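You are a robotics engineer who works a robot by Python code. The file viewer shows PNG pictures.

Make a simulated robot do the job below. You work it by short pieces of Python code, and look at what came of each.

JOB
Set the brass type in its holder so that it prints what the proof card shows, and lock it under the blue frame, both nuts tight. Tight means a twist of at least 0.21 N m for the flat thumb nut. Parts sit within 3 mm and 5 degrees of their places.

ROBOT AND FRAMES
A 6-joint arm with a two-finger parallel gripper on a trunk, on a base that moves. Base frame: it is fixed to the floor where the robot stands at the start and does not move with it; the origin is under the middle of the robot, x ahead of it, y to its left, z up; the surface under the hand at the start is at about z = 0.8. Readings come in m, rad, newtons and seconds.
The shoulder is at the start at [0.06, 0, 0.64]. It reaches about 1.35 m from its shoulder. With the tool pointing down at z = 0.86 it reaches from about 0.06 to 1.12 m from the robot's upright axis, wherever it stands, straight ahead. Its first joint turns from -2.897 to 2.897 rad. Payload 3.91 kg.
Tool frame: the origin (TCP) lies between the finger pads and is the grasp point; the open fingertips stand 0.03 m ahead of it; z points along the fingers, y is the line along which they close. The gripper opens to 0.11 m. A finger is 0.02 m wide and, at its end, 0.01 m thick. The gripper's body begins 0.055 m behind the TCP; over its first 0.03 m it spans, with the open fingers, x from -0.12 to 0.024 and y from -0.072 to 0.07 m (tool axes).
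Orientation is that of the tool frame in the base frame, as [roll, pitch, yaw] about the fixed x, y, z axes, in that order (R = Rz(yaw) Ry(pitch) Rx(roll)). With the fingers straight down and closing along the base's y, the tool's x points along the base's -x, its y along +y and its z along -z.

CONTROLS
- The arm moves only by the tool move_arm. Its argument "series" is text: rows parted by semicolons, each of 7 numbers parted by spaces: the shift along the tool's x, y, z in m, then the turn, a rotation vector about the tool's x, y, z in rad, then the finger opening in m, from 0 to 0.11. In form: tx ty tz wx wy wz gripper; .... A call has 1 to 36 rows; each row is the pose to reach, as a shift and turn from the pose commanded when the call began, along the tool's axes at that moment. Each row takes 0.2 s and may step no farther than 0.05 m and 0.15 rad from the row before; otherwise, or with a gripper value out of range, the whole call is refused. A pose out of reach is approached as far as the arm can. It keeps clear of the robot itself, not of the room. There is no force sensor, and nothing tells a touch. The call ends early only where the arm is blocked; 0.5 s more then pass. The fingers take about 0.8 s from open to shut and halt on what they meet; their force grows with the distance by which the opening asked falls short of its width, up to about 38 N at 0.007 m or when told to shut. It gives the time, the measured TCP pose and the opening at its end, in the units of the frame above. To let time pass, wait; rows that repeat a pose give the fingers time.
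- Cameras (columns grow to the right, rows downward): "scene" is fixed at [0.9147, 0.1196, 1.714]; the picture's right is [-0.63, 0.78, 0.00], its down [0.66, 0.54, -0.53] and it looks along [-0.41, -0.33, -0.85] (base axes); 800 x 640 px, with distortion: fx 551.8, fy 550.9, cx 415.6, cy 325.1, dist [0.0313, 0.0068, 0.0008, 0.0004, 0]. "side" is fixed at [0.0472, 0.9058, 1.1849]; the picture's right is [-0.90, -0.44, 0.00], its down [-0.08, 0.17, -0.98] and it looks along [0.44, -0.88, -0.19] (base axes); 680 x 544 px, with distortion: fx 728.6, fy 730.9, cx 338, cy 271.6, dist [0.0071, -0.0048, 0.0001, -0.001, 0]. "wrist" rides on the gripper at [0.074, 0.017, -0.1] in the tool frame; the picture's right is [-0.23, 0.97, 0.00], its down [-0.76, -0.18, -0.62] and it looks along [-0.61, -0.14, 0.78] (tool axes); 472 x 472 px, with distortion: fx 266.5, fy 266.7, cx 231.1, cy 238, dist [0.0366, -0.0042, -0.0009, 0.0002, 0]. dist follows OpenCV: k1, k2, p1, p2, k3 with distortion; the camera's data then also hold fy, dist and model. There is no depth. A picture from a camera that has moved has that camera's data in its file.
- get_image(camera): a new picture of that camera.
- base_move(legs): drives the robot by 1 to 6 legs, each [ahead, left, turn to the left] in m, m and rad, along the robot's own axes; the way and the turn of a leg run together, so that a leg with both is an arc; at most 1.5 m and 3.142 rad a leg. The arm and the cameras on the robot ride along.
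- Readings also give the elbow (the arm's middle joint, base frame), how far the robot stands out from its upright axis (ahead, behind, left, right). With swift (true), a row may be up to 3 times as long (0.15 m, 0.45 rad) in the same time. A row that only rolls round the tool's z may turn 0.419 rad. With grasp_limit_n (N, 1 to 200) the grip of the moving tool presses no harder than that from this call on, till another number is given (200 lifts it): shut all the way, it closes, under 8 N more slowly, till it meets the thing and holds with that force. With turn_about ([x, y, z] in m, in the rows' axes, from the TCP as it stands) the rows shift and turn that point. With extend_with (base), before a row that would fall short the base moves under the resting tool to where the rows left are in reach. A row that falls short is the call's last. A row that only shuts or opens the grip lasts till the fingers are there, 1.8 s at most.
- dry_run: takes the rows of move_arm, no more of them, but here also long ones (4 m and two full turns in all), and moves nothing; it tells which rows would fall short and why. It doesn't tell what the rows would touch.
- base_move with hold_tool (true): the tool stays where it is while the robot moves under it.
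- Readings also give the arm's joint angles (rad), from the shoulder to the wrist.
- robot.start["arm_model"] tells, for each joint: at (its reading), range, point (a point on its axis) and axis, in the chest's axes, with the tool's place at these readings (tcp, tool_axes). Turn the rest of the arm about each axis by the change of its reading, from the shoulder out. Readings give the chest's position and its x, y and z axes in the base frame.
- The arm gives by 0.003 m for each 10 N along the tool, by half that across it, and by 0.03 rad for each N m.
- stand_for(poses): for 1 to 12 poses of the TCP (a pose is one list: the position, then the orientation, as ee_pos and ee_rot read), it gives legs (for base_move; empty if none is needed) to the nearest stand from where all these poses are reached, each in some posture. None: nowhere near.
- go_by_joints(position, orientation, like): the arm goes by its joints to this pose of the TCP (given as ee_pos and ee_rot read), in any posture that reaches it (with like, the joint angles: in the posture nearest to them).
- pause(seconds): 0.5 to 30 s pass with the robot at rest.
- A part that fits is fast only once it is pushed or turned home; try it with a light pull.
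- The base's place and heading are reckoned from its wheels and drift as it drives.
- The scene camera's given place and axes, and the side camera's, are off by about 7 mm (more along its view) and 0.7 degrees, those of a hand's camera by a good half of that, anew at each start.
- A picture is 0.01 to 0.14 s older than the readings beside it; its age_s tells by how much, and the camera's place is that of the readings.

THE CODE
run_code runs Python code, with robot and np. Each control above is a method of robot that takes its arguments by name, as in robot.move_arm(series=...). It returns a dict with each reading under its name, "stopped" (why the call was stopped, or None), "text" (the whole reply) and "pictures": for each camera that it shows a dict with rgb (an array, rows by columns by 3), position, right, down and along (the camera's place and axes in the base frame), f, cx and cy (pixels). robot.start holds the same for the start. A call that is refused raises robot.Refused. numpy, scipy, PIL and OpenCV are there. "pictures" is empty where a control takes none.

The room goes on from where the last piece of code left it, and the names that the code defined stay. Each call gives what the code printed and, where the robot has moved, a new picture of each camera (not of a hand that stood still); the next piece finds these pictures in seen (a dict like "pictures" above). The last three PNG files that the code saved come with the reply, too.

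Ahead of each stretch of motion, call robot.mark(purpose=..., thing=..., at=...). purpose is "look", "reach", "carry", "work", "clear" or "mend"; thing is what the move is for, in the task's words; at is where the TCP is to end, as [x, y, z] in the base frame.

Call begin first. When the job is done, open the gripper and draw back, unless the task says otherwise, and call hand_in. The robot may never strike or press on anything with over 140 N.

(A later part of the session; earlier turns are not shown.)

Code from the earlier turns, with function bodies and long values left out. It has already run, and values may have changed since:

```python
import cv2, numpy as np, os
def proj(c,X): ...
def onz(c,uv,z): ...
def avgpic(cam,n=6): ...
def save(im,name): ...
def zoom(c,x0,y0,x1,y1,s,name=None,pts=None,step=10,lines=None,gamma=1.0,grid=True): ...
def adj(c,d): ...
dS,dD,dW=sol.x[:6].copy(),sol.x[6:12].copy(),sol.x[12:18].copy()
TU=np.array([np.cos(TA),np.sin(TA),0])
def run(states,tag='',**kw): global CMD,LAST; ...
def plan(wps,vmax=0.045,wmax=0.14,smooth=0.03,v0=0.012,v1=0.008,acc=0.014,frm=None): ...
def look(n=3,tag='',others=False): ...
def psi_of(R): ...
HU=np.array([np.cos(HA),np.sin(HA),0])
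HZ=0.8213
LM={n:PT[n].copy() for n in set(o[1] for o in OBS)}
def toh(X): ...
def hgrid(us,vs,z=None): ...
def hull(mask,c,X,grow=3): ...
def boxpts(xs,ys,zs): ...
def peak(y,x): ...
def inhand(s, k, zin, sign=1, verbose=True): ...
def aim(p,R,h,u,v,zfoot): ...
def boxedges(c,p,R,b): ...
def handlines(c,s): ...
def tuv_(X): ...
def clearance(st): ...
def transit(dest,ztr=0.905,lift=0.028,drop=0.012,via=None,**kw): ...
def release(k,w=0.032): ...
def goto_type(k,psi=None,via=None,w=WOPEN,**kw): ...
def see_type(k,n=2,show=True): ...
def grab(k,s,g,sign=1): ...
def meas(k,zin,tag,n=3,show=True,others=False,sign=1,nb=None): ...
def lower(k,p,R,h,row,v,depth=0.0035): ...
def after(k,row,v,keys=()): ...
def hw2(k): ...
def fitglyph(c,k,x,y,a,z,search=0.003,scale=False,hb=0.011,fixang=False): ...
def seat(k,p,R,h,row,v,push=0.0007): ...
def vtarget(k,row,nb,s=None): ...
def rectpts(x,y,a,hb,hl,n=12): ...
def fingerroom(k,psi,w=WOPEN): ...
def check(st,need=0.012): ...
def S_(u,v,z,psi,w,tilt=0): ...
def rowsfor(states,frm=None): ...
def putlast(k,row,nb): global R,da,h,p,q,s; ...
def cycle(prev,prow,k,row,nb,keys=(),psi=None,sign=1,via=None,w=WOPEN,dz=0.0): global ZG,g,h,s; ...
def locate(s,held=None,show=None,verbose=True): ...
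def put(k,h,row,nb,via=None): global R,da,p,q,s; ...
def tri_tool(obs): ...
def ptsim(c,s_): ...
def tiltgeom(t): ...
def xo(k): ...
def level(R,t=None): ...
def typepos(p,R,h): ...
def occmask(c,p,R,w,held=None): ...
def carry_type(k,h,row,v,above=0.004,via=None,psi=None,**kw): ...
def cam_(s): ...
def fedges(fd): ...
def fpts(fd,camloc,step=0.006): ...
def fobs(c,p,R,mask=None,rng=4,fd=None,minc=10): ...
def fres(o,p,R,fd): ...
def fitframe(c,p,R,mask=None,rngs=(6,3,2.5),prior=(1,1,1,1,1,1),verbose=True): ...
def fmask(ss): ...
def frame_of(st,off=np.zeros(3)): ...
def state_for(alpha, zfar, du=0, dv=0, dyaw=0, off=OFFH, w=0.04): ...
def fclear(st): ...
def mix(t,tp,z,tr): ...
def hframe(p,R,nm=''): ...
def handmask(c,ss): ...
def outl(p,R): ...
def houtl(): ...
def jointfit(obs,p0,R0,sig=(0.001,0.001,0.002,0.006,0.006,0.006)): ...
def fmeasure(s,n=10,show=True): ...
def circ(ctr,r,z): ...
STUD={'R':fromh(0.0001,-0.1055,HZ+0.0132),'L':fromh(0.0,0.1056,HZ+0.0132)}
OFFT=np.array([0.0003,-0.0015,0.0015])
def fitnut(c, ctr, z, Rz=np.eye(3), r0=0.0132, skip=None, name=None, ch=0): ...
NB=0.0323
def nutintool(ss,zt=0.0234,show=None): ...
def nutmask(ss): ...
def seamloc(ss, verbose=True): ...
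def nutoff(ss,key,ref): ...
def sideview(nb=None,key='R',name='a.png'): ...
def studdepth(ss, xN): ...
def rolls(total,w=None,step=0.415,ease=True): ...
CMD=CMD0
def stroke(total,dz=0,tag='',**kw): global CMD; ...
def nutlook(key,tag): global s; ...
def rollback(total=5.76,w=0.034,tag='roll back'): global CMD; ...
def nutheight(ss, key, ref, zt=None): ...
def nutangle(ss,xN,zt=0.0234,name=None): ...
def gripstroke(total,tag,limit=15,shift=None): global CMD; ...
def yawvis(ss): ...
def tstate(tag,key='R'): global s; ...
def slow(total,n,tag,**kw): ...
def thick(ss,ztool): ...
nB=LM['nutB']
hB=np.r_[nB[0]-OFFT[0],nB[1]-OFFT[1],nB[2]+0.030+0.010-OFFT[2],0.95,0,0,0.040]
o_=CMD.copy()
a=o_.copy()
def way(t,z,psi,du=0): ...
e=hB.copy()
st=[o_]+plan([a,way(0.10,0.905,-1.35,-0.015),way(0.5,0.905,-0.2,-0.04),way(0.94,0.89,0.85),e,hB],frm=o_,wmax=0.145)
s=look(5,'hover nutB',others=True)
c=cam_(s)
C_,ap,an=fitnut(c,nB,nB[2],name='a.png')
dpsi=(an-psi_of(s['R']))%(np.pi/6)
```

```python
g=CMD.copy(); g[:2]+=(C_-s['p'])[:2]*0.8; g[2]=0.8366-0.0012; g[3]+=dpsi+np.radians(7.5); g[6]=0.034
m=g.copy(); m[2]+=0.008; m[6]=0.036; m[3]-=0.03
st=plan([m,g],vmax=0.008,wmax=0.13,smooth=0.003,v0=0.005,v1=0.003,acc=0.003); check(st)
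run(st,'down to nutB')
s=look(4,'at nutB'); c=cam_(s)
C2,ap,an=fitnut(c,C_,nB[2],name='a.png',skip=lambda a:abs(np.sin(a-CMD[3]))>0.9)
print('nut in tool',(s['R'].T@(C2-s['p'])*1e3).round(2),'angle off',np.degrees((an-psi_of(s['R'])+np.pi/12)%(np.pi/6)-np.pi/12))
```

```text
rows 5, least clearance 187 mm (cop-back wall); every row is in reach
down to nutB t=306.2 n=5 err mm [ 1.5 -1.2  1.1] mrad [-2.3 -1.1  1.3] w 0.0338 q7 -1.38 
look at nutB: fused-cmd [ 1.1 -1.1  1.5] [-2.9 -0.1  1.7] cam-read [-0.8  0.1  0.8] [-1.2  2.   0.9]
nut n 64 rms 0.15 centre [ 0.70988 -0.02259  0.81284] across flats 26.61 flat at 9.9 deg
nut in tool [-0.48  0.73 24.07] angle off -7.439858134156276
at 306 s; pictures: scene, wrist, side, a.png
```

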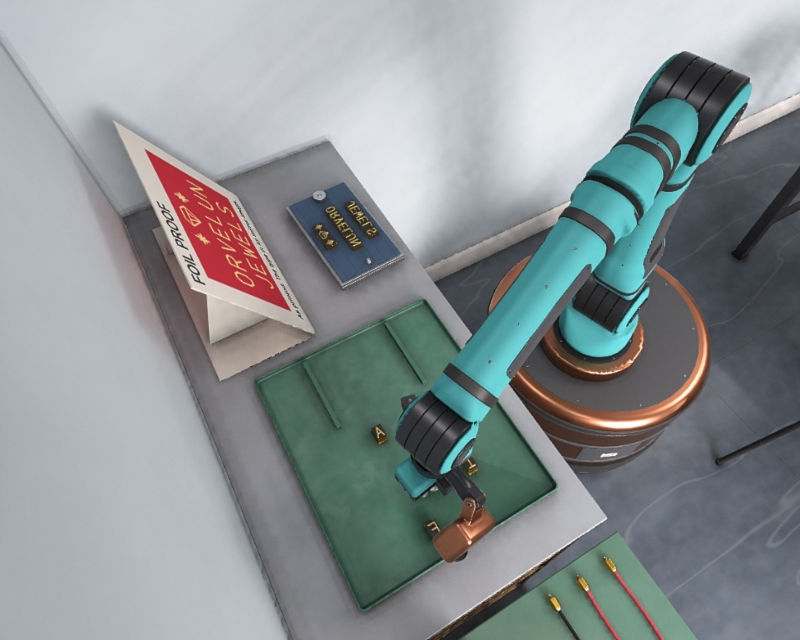

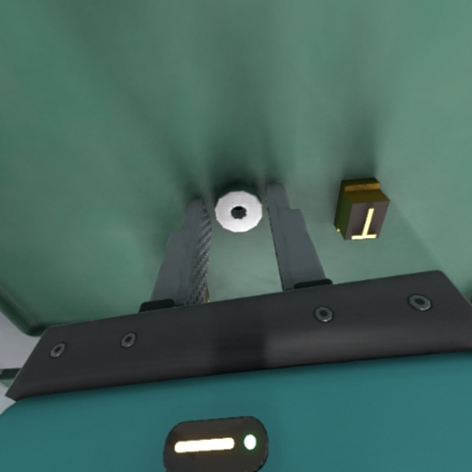

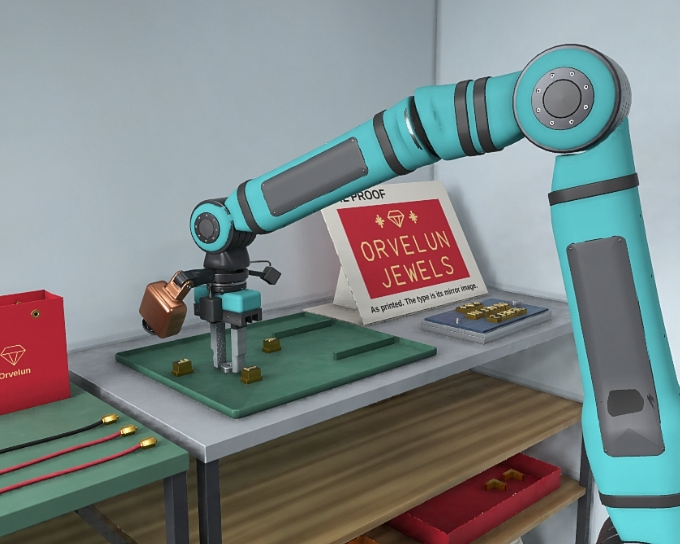

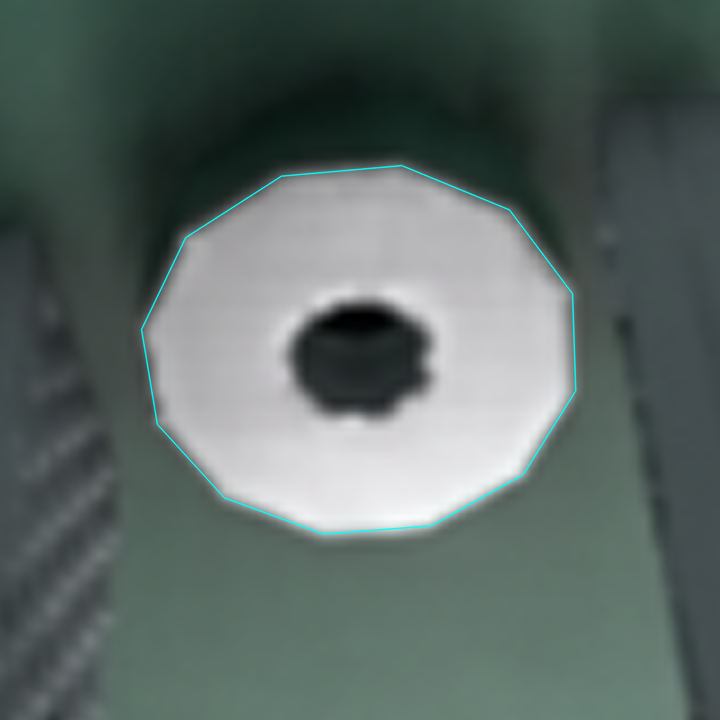

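```python
g=CMD.copy(); g[6]=0.0
run([g],'grip nutB',grasp_limit_n=15)
assert 0.022<LAST['width']<0.029
hL=np.r_[STUD['L']+[0,0,NB+0.029]-np.array([0.0003,-0.001,0.0015]),2.05,0,0,0.0]
a=CMD.copy(); a[2]+=0.03
b=a+(hL-a)*0.12; b[2]=0.895
cc=a+(hL-a)*0.5; cc[2]=0.902
d_=a+(hL-a)*0.93; d_[2]=0.90; d_[3]=hL[3]
st=plan([a,b,cc,d_,hL]); check(st)
robot.mark(purpose='carry',thing='second thumb nut',at=[float(x) for x in STUD['L']+[0,0,NB]])
run(st,'nutB to stud'); print(LAST['joint angles'])
s=look(6,'hover stud L',others=True); c=cam_(s)
save(zoom(c,200,140,280,240,9,grid=False,lines=[proj(c,circ(STUD['L'],r,z)) for r,z in((0.004,HZ+0.004),(0.0033,HZ+0.0132))]),'b.png')
xN=nutintool(s); nutangle(s,xN); nb=s['p']+s['R']@np.r_[xN,NB]; print('nut underside - stud tip',((toh(nb)-toh(STUD['L']))*1e3).round(2))
refL=seamloc(s)
cD=adj(avgpic('side',10),dD); q=proj(cD,STUD['L'])[0]
save(zoom(cD,q[0]-22,q[1]-32,q[0]+22,q[1]+14,16,grid=False,lines=[proj(cD,circ(nb,0.0137,nb[2]+z)) for z in(0,0.009)]+[proj(cD,np.array([STUD['L'],STUD['L']-[0,0,.009]]))]),'a.png')
```

```text
grip nutB t=307.0 n=1 err mm [ 1.4 -1.1  0.7] mrad [-3.   0.3  1.3] w 0.0268 q7 -1.38 
rows 14, least clearance 138 mm (body-card); every row is in reach
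nutB to stud t=310.3 n=14 err mm [ 0.7 -0.8  2.3] mrad [-1.6  1.   2.6] w 0.0268 q7 -2.86 
[0.806, -0.047, 0.0, 1.946, 0.0, 1.239, -2.861]
look hover stud L: fused-cmd [ 0.7 -0.9  2.3] [-0.8  0.5  2.5] cam-read [ 0.  -0.3 -0. ] [ 1.5 -1.  -0.2]
hole in tool [-0.49 -0.1 ] dia 8.45 n 35
flats 9.9 deg clockwise of the pads, across 26.90, n 79 rms 0.52
nut underside - stud tip [[ 0.03  0.6  29.77]]
seams {-31: 0.78, -13: 0.56, 13: 0.74, 31: 0.51, 56: 0.77} edge [-0.2 -0.2 -0.2 -0.3 -0.2]
  u shift 0.67 scale 0.0002; v shift -0.16 slope -0.0019
at 310 s; pictures: scene, wrist, side, b.png, a.png
```

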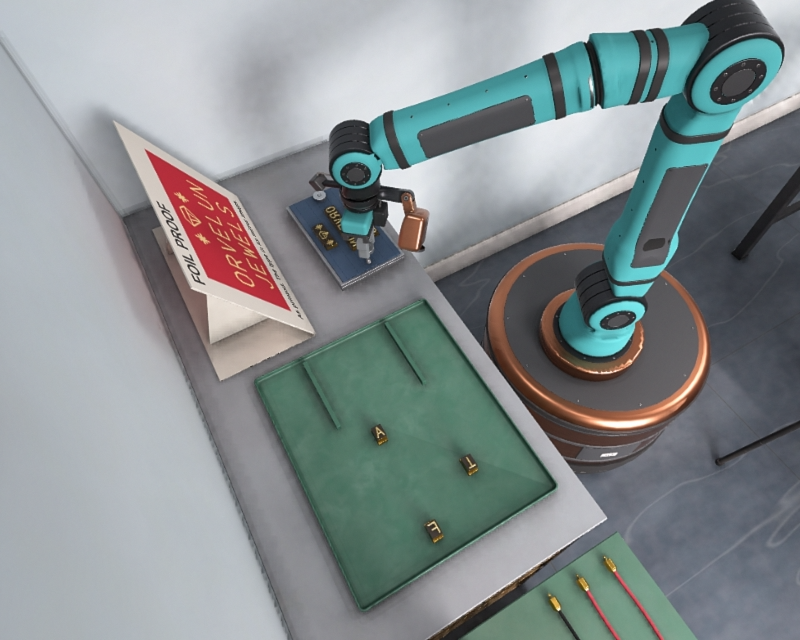

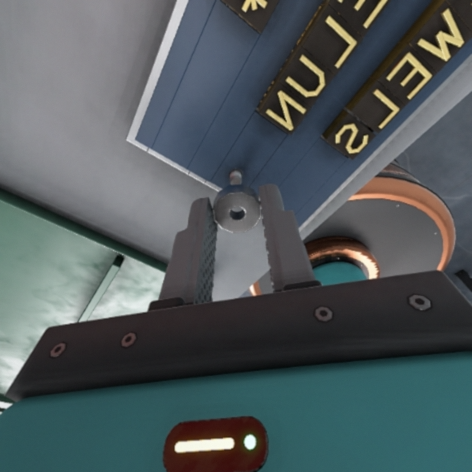

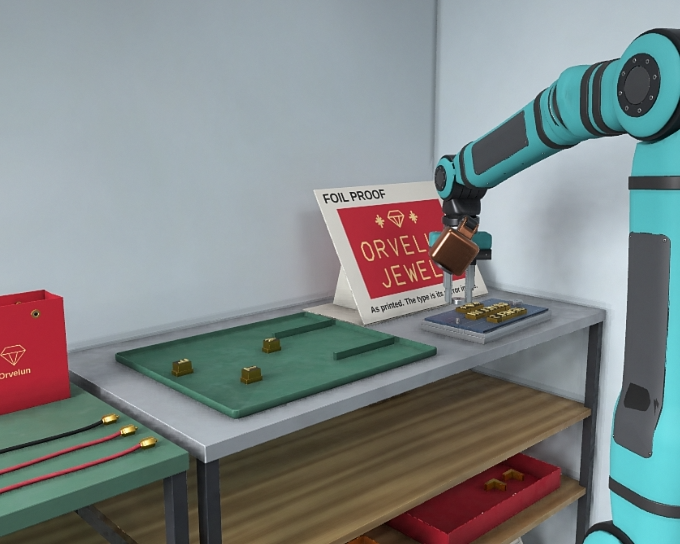

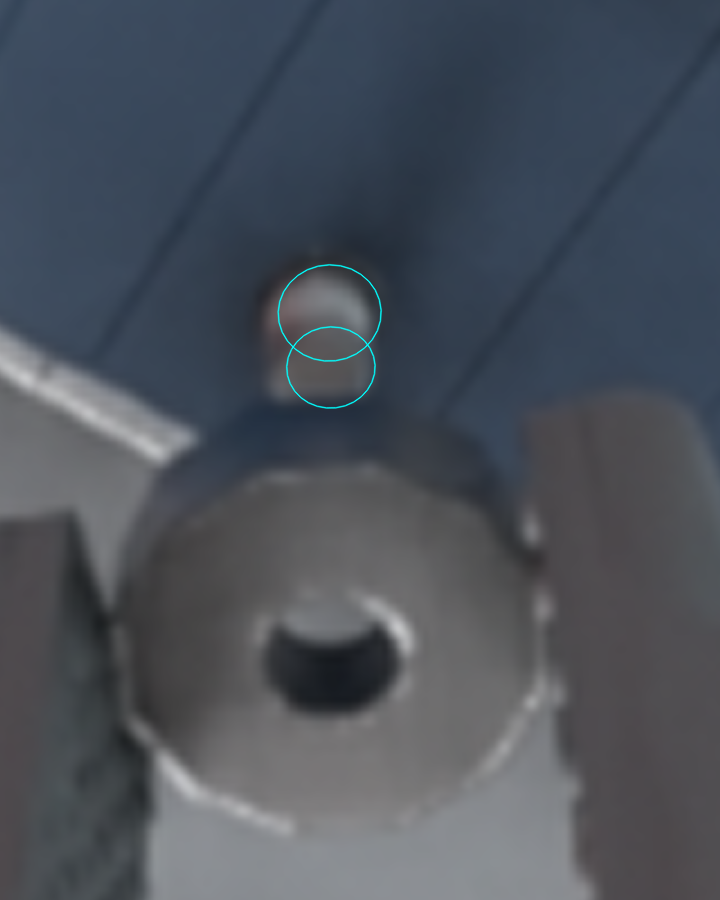

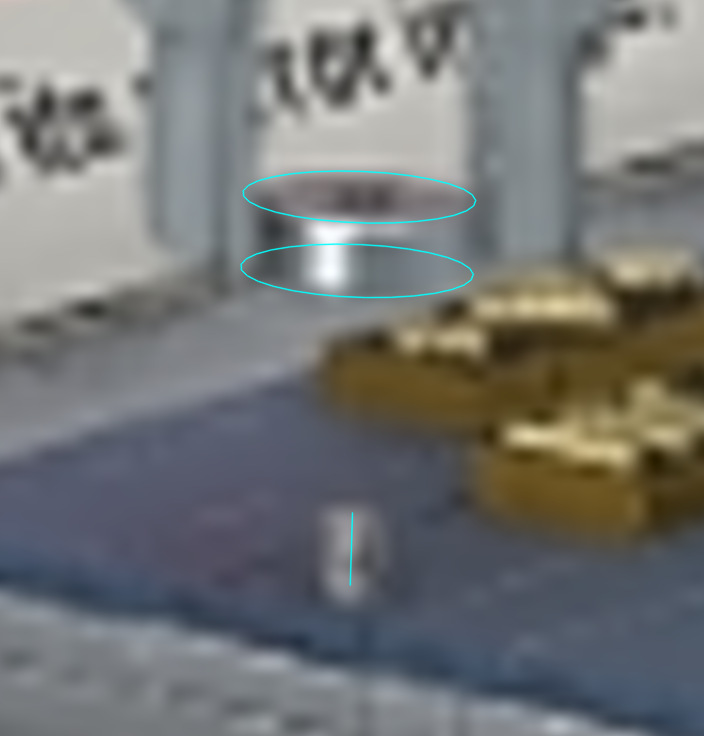

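```python
obs=(onz(c,np.array([[235.15,175.4]]),HZ+0.004)[0]+onz(c,np.array([[235.3,181.3]]),HZ+0.0132)[0])/2
dl=(toh(obs)-toh(STUD['L']))[0,:2]; print('stud seen off by',dl*1e3)
refL=refL-dl
g=CMD.copy(); g[:2]-=(nb-obs)[:2]; g[2]-=(nb[2]-STUD['L'][2])-0.003
m=g.copy(); m[2]+=0.015
st=plan([m,g],vmax=0.012,smooth=0.006,v0=0.007,v1=0.003,acc=0.004)
run(st,'nutB above stud')
s=look(6,'above stud L'); d,sh,nb=nutoff(s,'L',refL)
sideview(nb,'L'); save(zoom(s['w'],195,165,280,245,7,grid=False),'b.png')
```

```text
stud seen off by [0.60502946 0.85420758]
nutB above stud t=311.5 n=4 err mm [0.3 0.2 2. ] mrad [-3.4  0.   0.6] w 0.0268 q7 -2.86 
look above stud L: fused-cmd [-0.1 -0.4  2. ] [-2.9 -0.6  0.6] cam-read [-0.8 -1.1 -0.1] [ 1.1 -1.2 -0.1]
seams {-56: -0.26, -31: 0.04, 13: 0.06, 31: -0.13, 56: 0.16} edge [ 0.1 -0.  -0.  -0. ]
  u shift -0.06 scale 0.0024; v shift 0.15 slope -0.0031
hole in tool [-0.57 -0.1 ] dia 8.46 n 36
nut underside - stud tip: by readings [-0.27  1.14  2.72]  with seams [-0.15 -0.01]
at 311 s; pictures: scene, wrist, side, a.png, b.png
```

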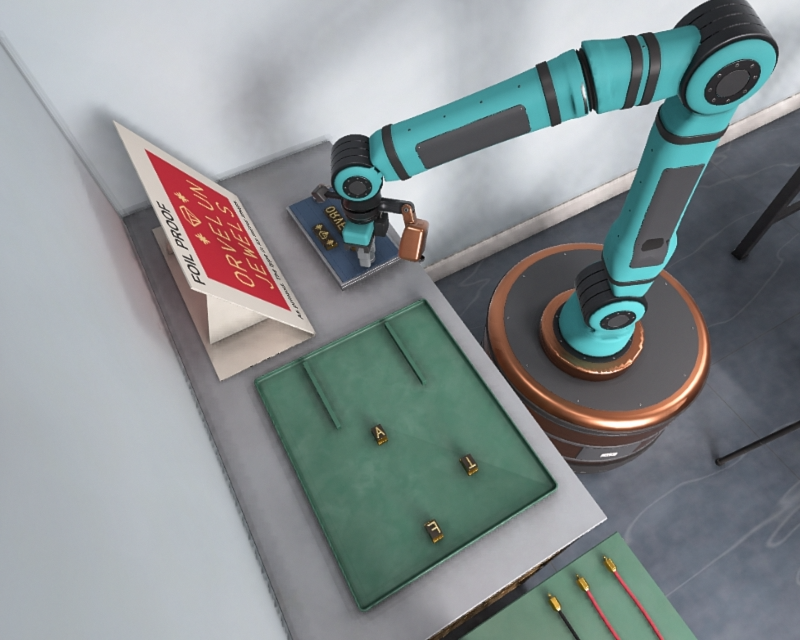

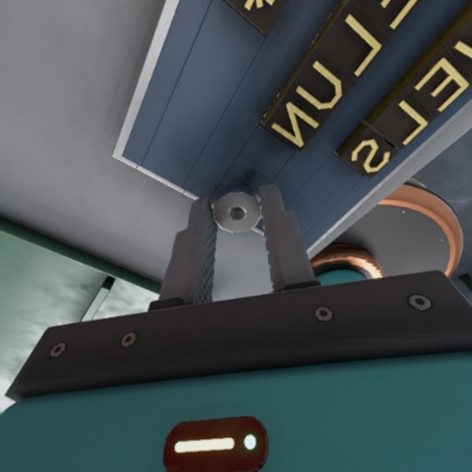

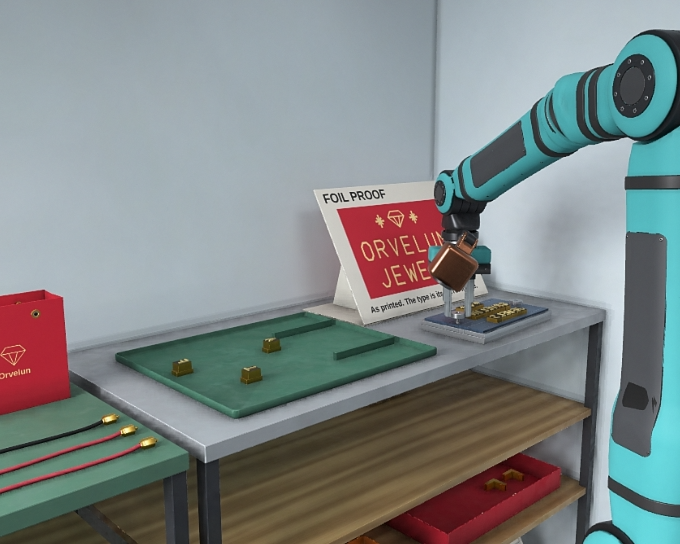

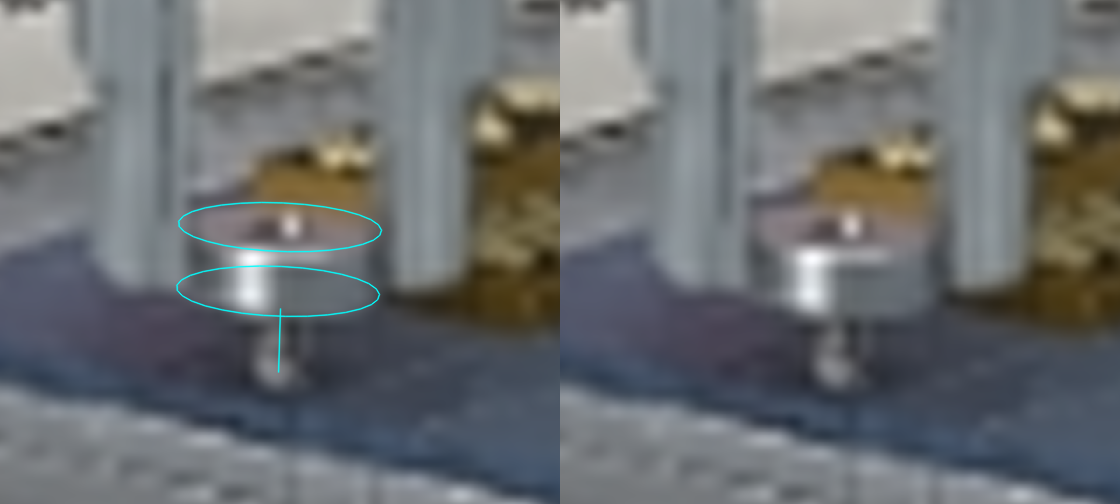

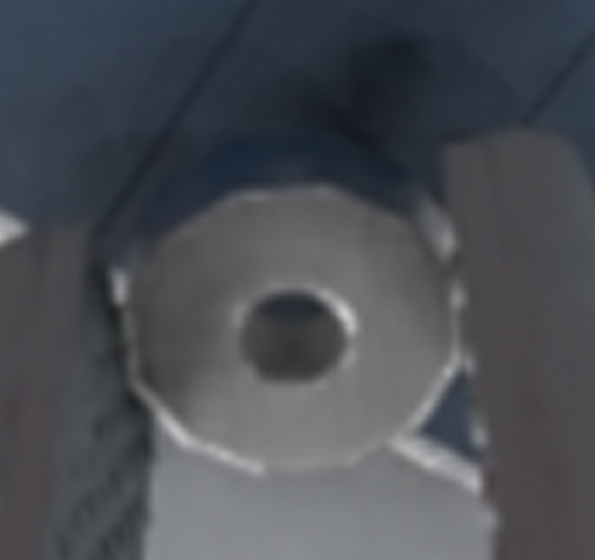

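```python
g=CMD.copy(); g[:3]+=0.0001*HU; g[2]-=0.008
robot.mark(purpose='work',thing='second thumb nut',at=[float(x) for x in g[:3]])
run(plan([g],vmax=0.002,v0=0.002,v1=0.0012,acc=0.0004),'nutB on stud')
s=look(6,'on stud L'); d,sh,nb=nutoff(s,'L',refL); xN=nutintool(s); print(studdepth(s,xN)); nutangle(s,xN)
sideview(nb,'L'); save(zoom(s['w'],195,165,280,245,7,grid=False),'b.png')
```

```text
nutB on stud t=312.6 n=5 err mm [ 0.1 -1.   2.3] mrad [-4.3 -0.4  0.6] w 0.0267 q7 -2.86 
look on stud L: fused-cmd [-0.  -1.   2.3] [-3.4 -0.8  1.8] cam-read [-0.3  0.1 -0. ] [ 1.7 -0.7  2.4]
seams {-56: 1.21, -31: 1.2, 31: 0.42, 56: 0.44} edge [-1.5 -1.6 -1.5 -1.4]
  u shift 0.78 scale -0.0075; v shift -1.65 slope 0.0030
hole in tool [-0.1  -0.12] dia 8.47 n 36
nut underside - stud tip: by readings [ 0.43  0.25 -4.93]  with seams [-0.28  0.9 ]
hole in tool [-0.1  -0.12] dia 8.47 n 36
[111  86  55  40  40  39  38  35  35  40  46  51  52  52  53  56  59  63
  83 112]
flats 10.1 deg clockwise of the pads, across 26.90, n 116 rms 0.42
at 313 s; pictures: scene, wrist, side, a.png, b.png
```

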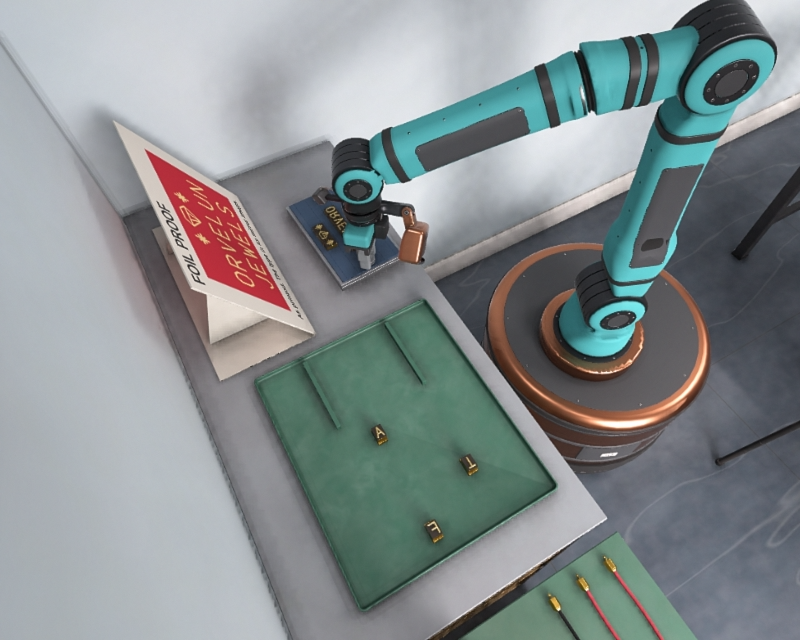

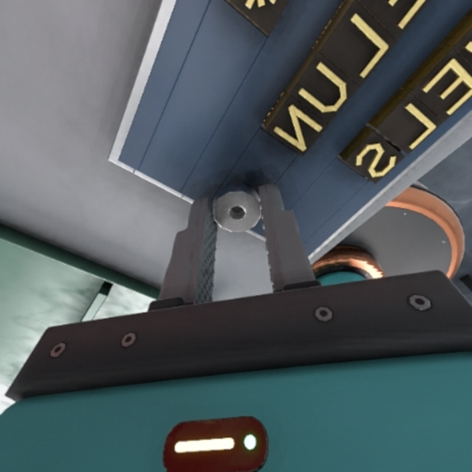

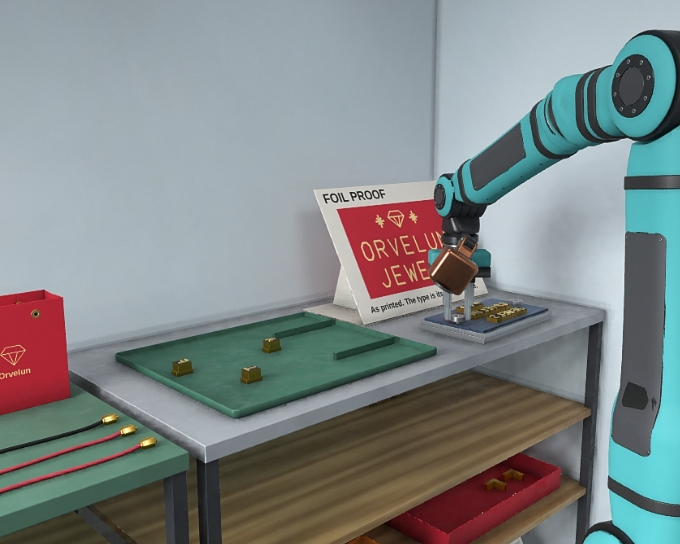

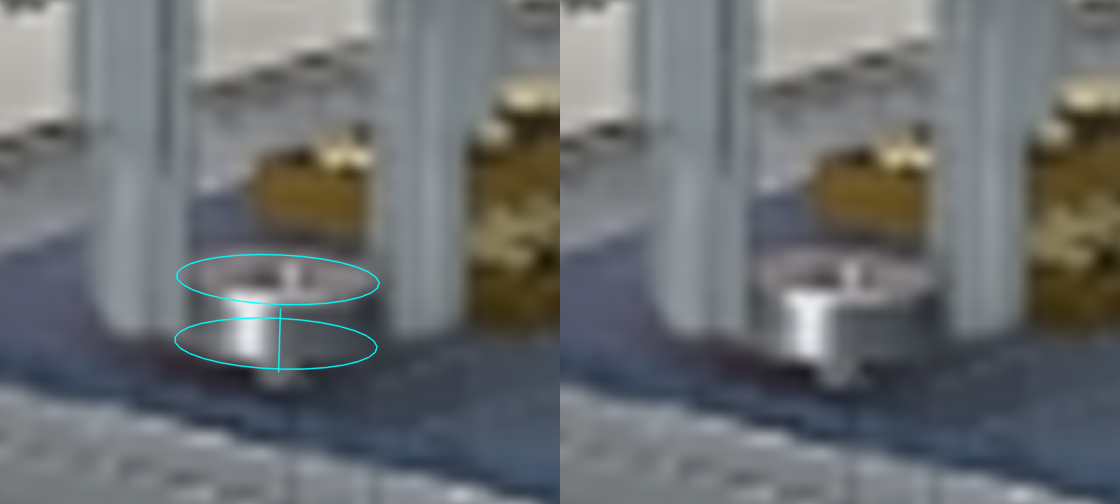

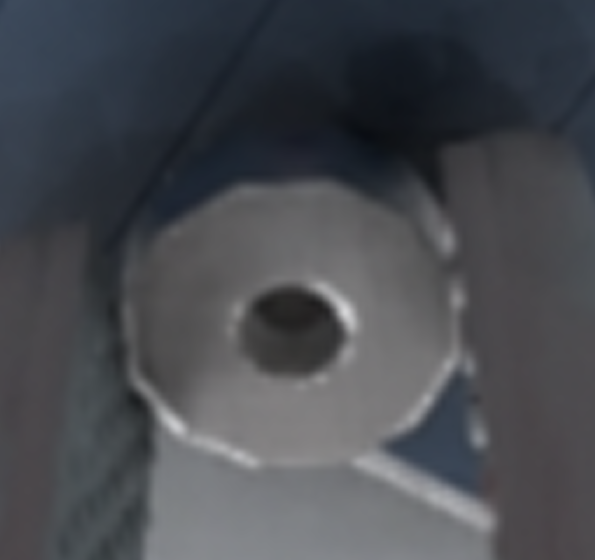

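```python
stroke(-5.76,-0.0009,'turn nutB 1'); tstate('turned B1','L')
```

```text
rows 15, least clearance 68 mm (cop-card); every row is in reach
turn nutB 1 t=316.2 n=15 err mm [-1.3  1.1  1.1] mrad [2.2 4.5 0.4] w 0.0254 q7 2.90 
[0.806, -0.03, 0.0, 1.997, -0.002, 1.176, 2.904] q7 lag 0.0
look turned B1: fused-cmd [-1.5  0.9  1.2] [ 1.6  4.5 -1. ] cam-read [-0.4 -0.5  0.2] [-1.1 -0.2 -2.8]
hole in tool [ 0.66 -0.23] dia 8.38 n 36
flats -7.6 deg clockwise of the pads, across 26.95, n 115 rms 0.37
[103  88  59  38  33  33  32  29  27  27  28  33  41  44  46  47  48  51
  65  89]
lag mrad [ 0.4 -2.4  0. ] mean -0.7  by seams 1.3  tips 8.56 psi -3.710
at 316 s; pictures: scene, wrist, side, a.png, b.png
```

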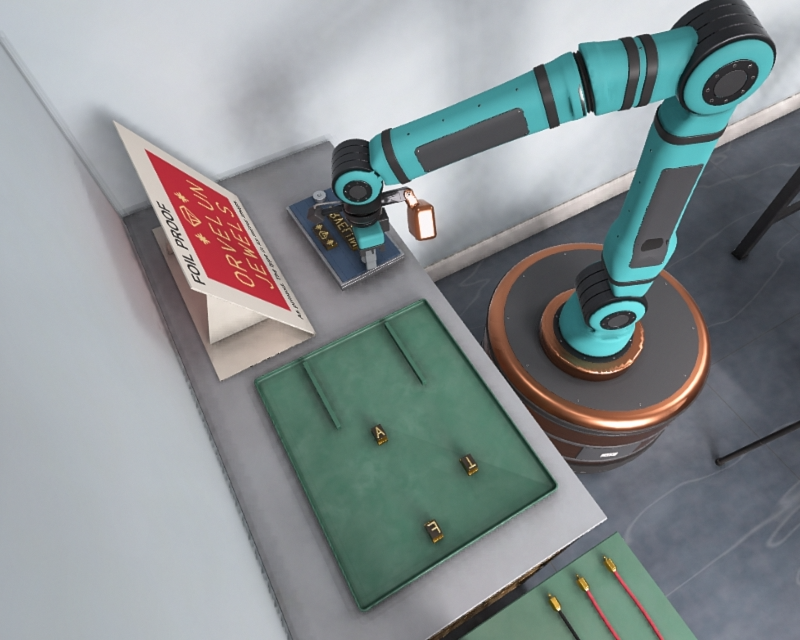

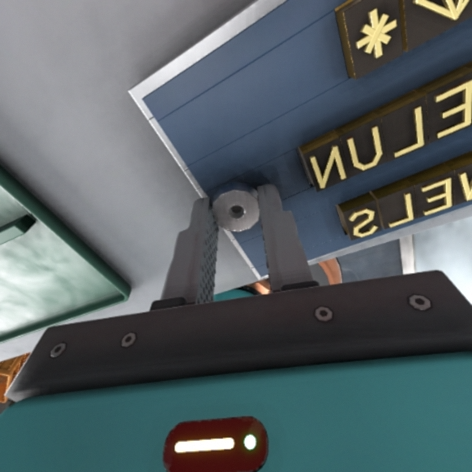

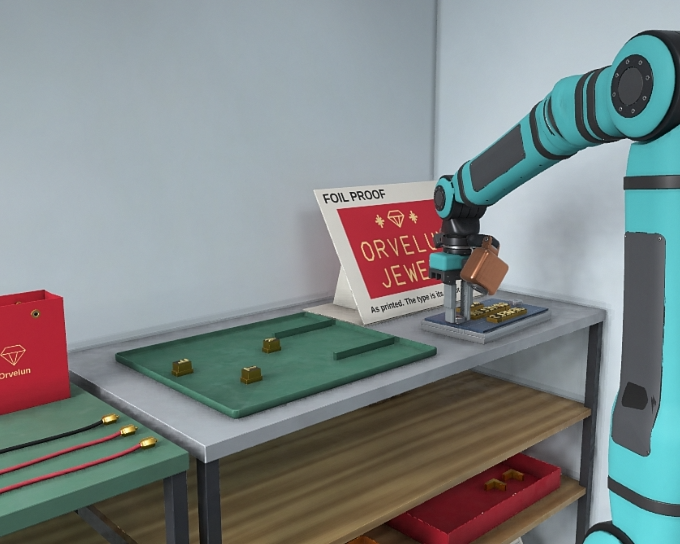

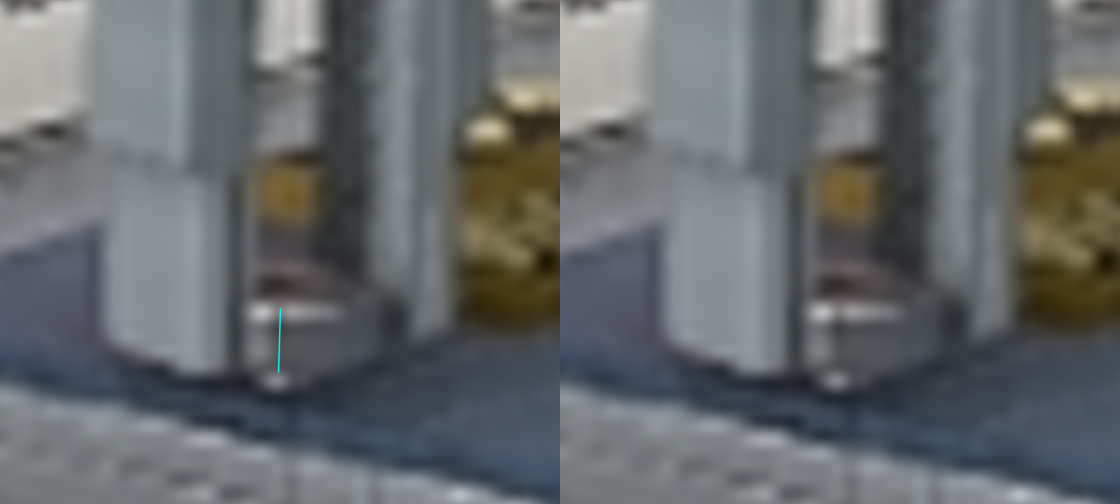

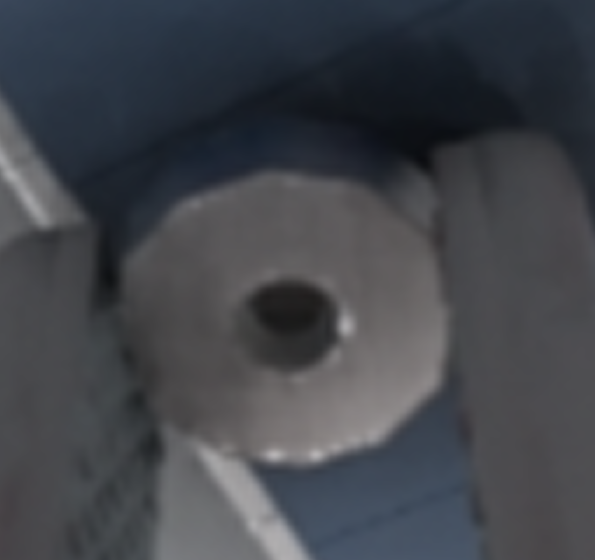

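```python
T7=np.radians(315)
rollback(T7)
s=look(6,'back B1'); nutheight(s,'L',refL)
gripstroke(-T7,'turn nutB 2',limit=15); tstate('turned B2','L')
rollback(T7)
s=look(6,'back B2'); nutheight(s,'L',refL)
gripstroke(-T7,'turn nutB 3',limit=15); tstate('turned B3','L')
```

```text
rows 15, least clearance 69 mm (cop-card); every row is in reach
roll back t=320.0 n=15 err mm [-0.9 -2.2 -0.6] mrad [-2.2 -4.2  1.8] w 0.0344 q7 -2.60 
[0.808, -0.03, 0.0, 1.997, 0.003, 1.169, -2.599] q7 lag 3.2
look back B1: fused-cmd [-0.6 -2.   0.2] [-1.3 -4.4  0.8] cam-read [0.4 0.4 1.6] [ 1.6 -0.4 -2.1]
hole in tool [-1.91 -0.48] dia 8.64 n 36
nut top above holder 17.57, side miss [0.13 0.  ] tool axis - stud [-0.03  0.31]
rows 15, least clearance 69 mm (cop-card); every row is in reach
turn nutB 2 t=324.0 n=15 err mm [ 0.7  0.9 -0.3] mrad [ 2.2 -1.4 -3.6] w 0.0253 q7 2.90 
[0.808, -0.028, 0.0, 1.997, 0.005, 1.171, 2.902] q7 lag 0.0
look turned B2: fused-cmd [ 0.1  0.2 -0.3] [ 2.2 -2.7 -3.2] cam-read [-1.4 -1.4 -0.1] [ 0.  -2.6  0.9]
hole in tool [-1.35 -0.25] dia 8.63 n 36
flats 7.4 deg clockwise of the pads, across 27.19, n 109 rms 0.49
[94 88 76 69 67 64 61 58 56 55 52 48 45 44 45 46 47 48 63 90]
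lag mrad [-3.6 -2.7  0. ] mean -2.1  by seams 0.0  tips 7.02 psi -3.710
rows 15, least clearance 69 mm (cop-card); every row is in reach
roll back t=327.8 n=15 err mm [ 0.5 -1.9  0.8] mrad [ 1.  -4.5  4.8] w 0.0343 q7 -2.60 
[0.808, -0.03, 0.0, 1.995, 0.003, 1.171, -2.602] q7 lag 6.2
look back B2: fused-cmd [ 0.6 -1.4  0.9] [ 0.6 -3.2  4.4] cam-read [0.1 1.  0.1] [-0.7  2.5 -0.8]
hole in tool [-0.95  0.11] dia 8.55 n 36
nut top above holder 16.64, side miss [0.16 0.  ] tool axis - stud [0.34 0.42]
rows 15, least clearance 69 mm (cop-card); every row is in reach
turn nutB 3 t=332.0 n=15 err mm [ 0.9 -1.3 -0.7] mrad [ 1.6 -2.2 -2.6] w 0.0256 q7 2.90 
[0.808, -0.028, 0.0, 1.998, 0.003, 1.168, 2.902] q7 lag 0.0
look turned B3: fused-cmd [ 0.8 -1.1 -0.6] [ 1.2 -1.5 -3.3] cam-read [-0.2  0.4  0.2] [-0.8  1.6 -1.4]
hole in tool [-0.94 -0.14] dia 8.55 n 36
flats -6.9 deg clockwise of the pads, across 27.03, n 114 rms 0.44
[117 113  83  73  77  81  78  77  77  79  79  78  77  74  69  57  48  49
  64  92]
lag mrad [-2.6 -4.   0. ] mean -2.2  by seams -0.1  tips 6.77 psi -3.710
at 332 s; pictures: scene, wrist, side, a.png, b.png
```

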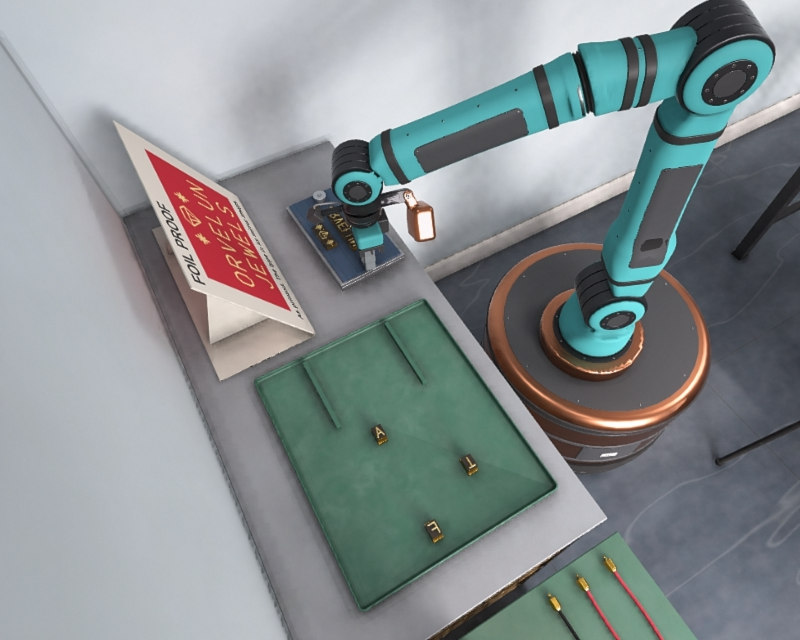

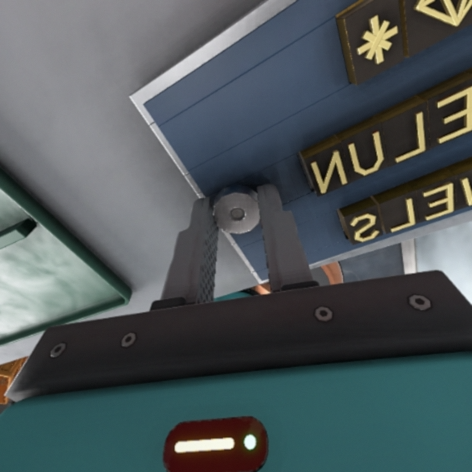

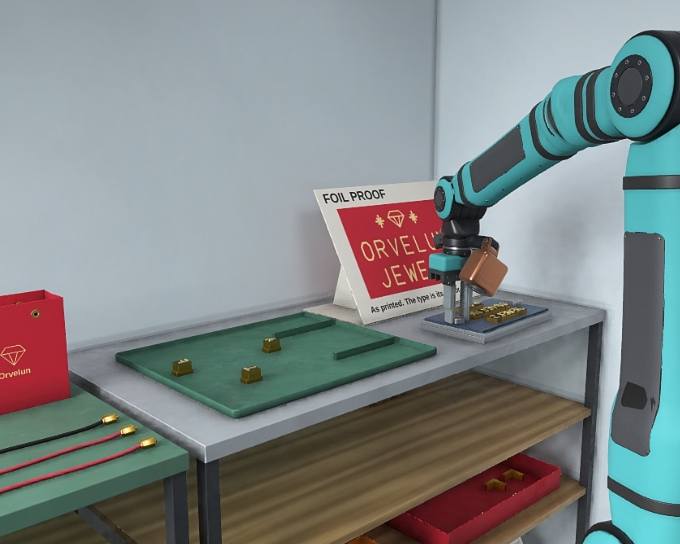

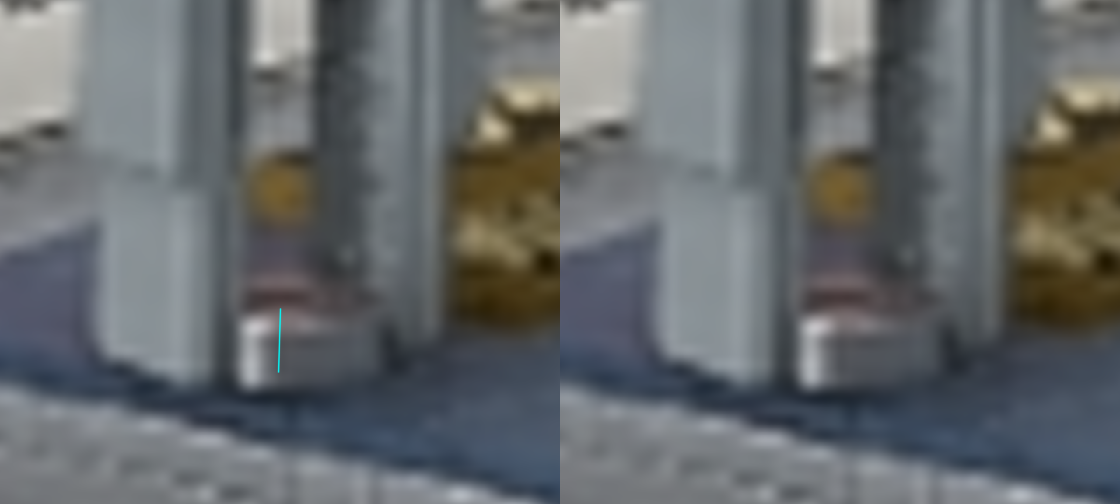

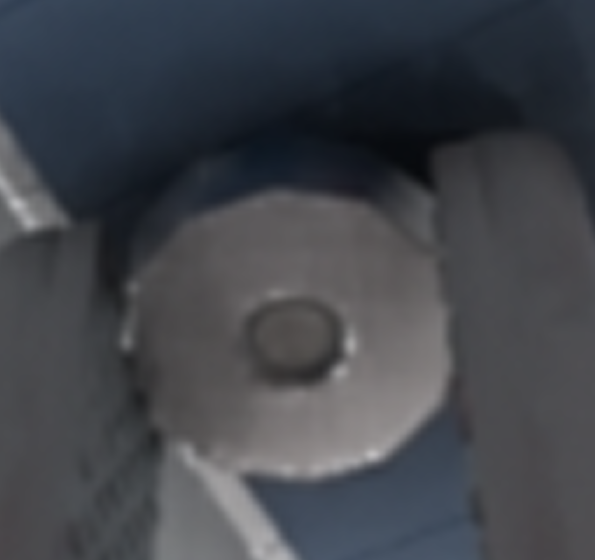

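```python
rollback(T7)
s=look(6,'back B3'); nutheight(s,'L',refL)
gripstroke(-T7,'turn nutB 4',limit=15); tstate('turned B4','L')
```

```text
rows 15, least clearance 69 mm (cop-card); every row is in reach
roll back t=335.8 n=15 err mm [ 0.2 -0.9  1.5] mrad [ 1.1 -0.4  1.8] w 0.0346 q7 -2.60 
[0.808, -0.03, 0.0, 1.995, 0.003, 1.173, -2.599] q7 lag 3.2
look back B3: fused-cmd [ 0.  -0.9  1.7] [ 1.3 -1.5  1. ] cam-read [-0.4 -0.   0.3] [ 0.4 -2.3 -1.7]
hole in tool [-0.05 -0.21] dia 8.56 n 36
nut top above holder 15.40, side miss [0.11 0.  ] tool axis - stud [-0.   -0.24]
rows 15, least clearance 69 mm (cop-card); every row is in reach
turn nutB 4 t=339.8 n=15 err mm [-0.7 -1.3  0.5] mrad [-1.6 -1.4 -2.6] w 0.0252 q7 2.90 
[0.806, -0.03, 0.0, 1.998, 0.002, 1.168, 2.904] q7 lag 0.0
look turned B4: fused-cmd [-0.2 -0.9  0.6] [-1.3 -1.3 -2.5] cam-read [0.8 0.7 0.1] [0.5 0.2 0.1]
hole in tool [-0.09 -0.13] dia 8.66 n 36
flats 7.1 deg clockwise of the pads, across 26.80, n 116 rms 0.44
[125 106  78  66  75  84  86  84  82  80  80  81  82  83  82  76  64  55
  65  89]
lag mrad [-2.6 -2.5  0. ] mean -1.7  by seams 0.4  tips 7.91 psi -3.710
at 340 s; pictures: scene, wrist, side, a.png, b.png
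```

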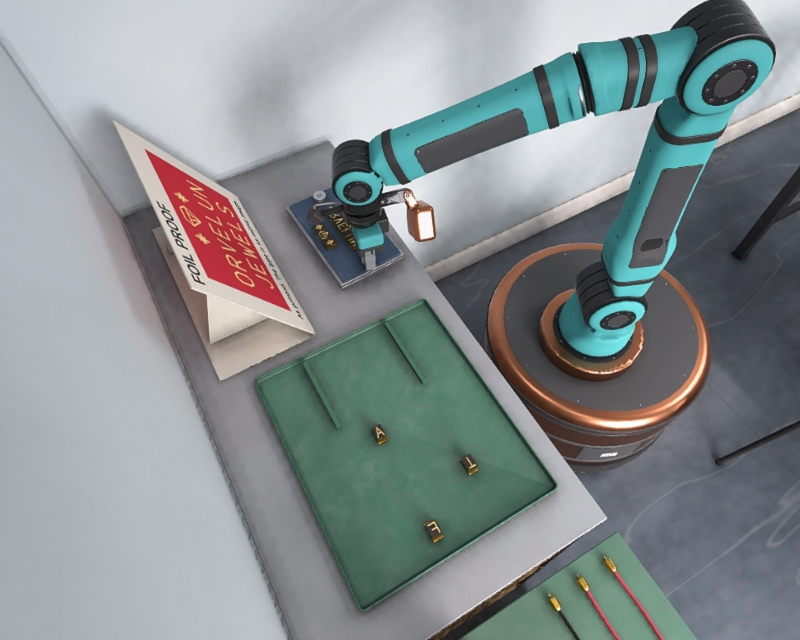

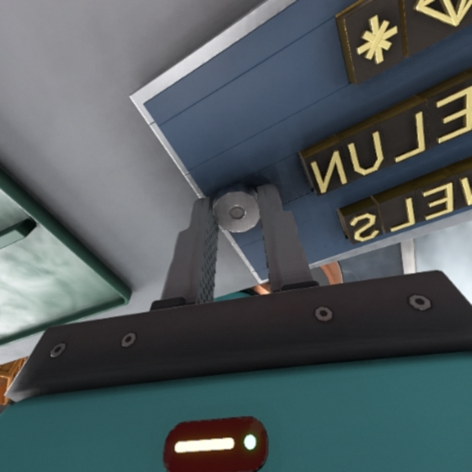

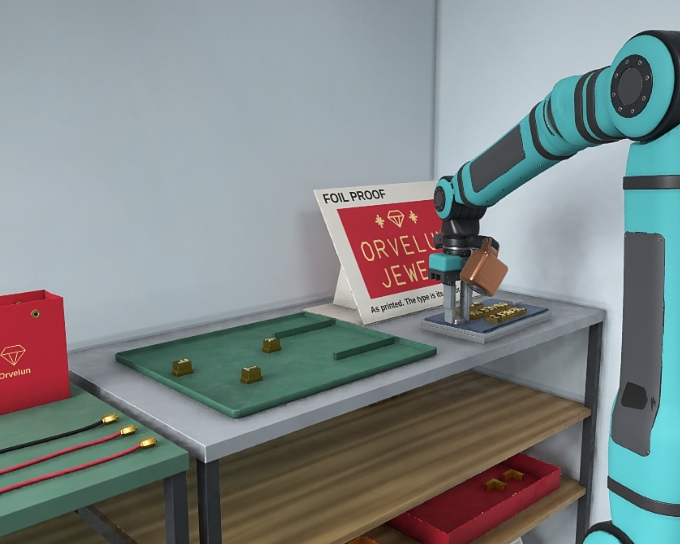

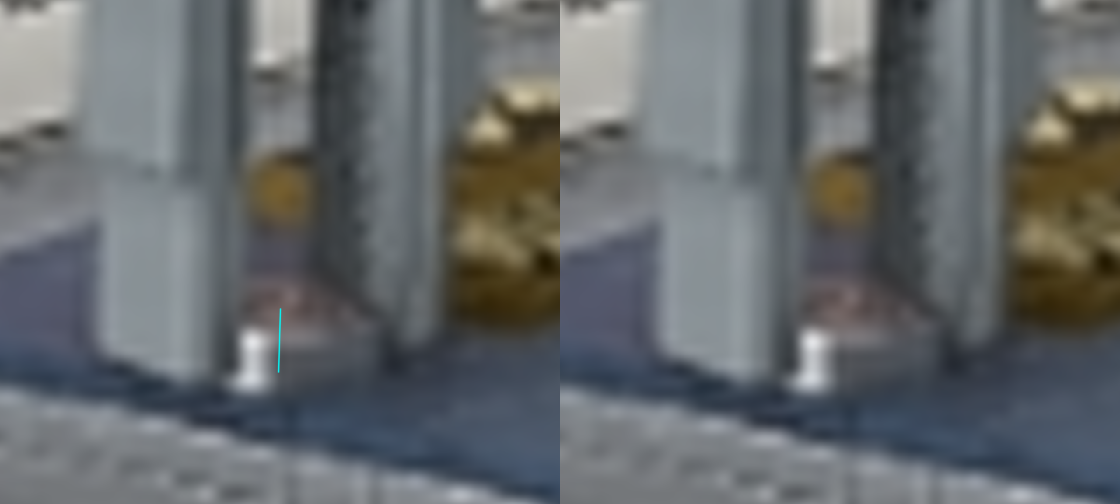

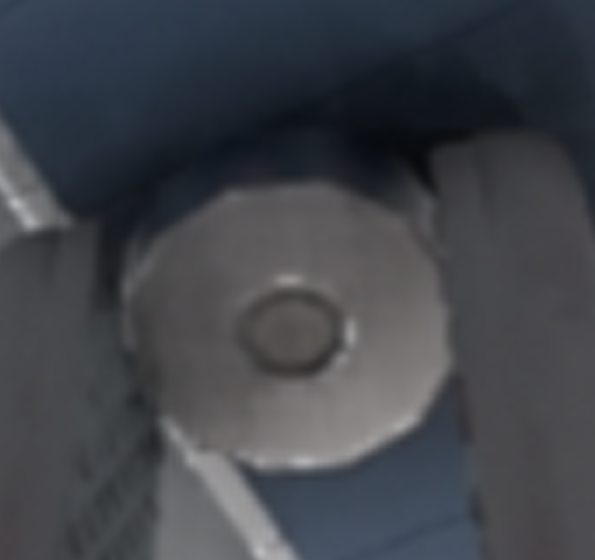

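```python
rollback(T7)
s=look(6,'back B4'); nutheight(s,'L',refL)
gripstroke(-np.radians(145),'turn nutB 5a',limit=22,shift=np.array([0,0,-0.0007])); tstate('turned B5a','L')
```

```text
rows 15, least clearance 69 mm (cop-card); every row is in reach
roll back t=343.8 n=15 err mm [-0.4 -2.1  0.9] mrad [-0.6 -1.8 -2.2] w 0.0343 q7 -2.60 
[0.808, -0.03, 0.0, 1.997, 0.002, 1.171, -2.597] q7 lag 1.2
look back B4: fused-cmd [-0.3 -1.8  0.9] [ 0.2 -2.  -2.2] cam-read [ 0.   0.6 -0.1] [ 1.6 -0.4 -0.1]
hole in tool [ 0.27 -0.11] dia 8.55 n 36
nut top above holder 14.42, side miss [0.16 0.  ] tool axis - stud [ 0.01 -0.01]
rows 9, least clearance 68 mm (cop-card); every row is in reach
turn nutB 5a t=346.6 n=9 err mm [-0.9  0.4  1.2] mrad [10.9  2.2 -0.7] w 0.0252 q7 -0.07 
[0.81, -0.026, 0.0, 1.995, 0.007, 1.178, -0.068] q7 lag 0.9
look turned B5a: fused-cmd [-0.5  0.   1.2] [10.1  2.  -2. ] cam-read [ 0.7 -0.8 -0.1] [-1.7 -0.4 -2.6]
hole in tool [0.47 0.2 ] dia 8.51 n 36
flats -6.6 deg clockwise of the pads, across 27.15, n 118 rms 0.21
[100  93  81  76  80  85  87  87  87  86  87  87  87  87  88  85  79  72
  82  99]
lag mrad [-0.7 -3.3  0.9] mean -1.0  by seams 0.3  tips 7.80 psi -0.743
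at 347 s; pictures: scene, wrist, side, a.png, b.png
```

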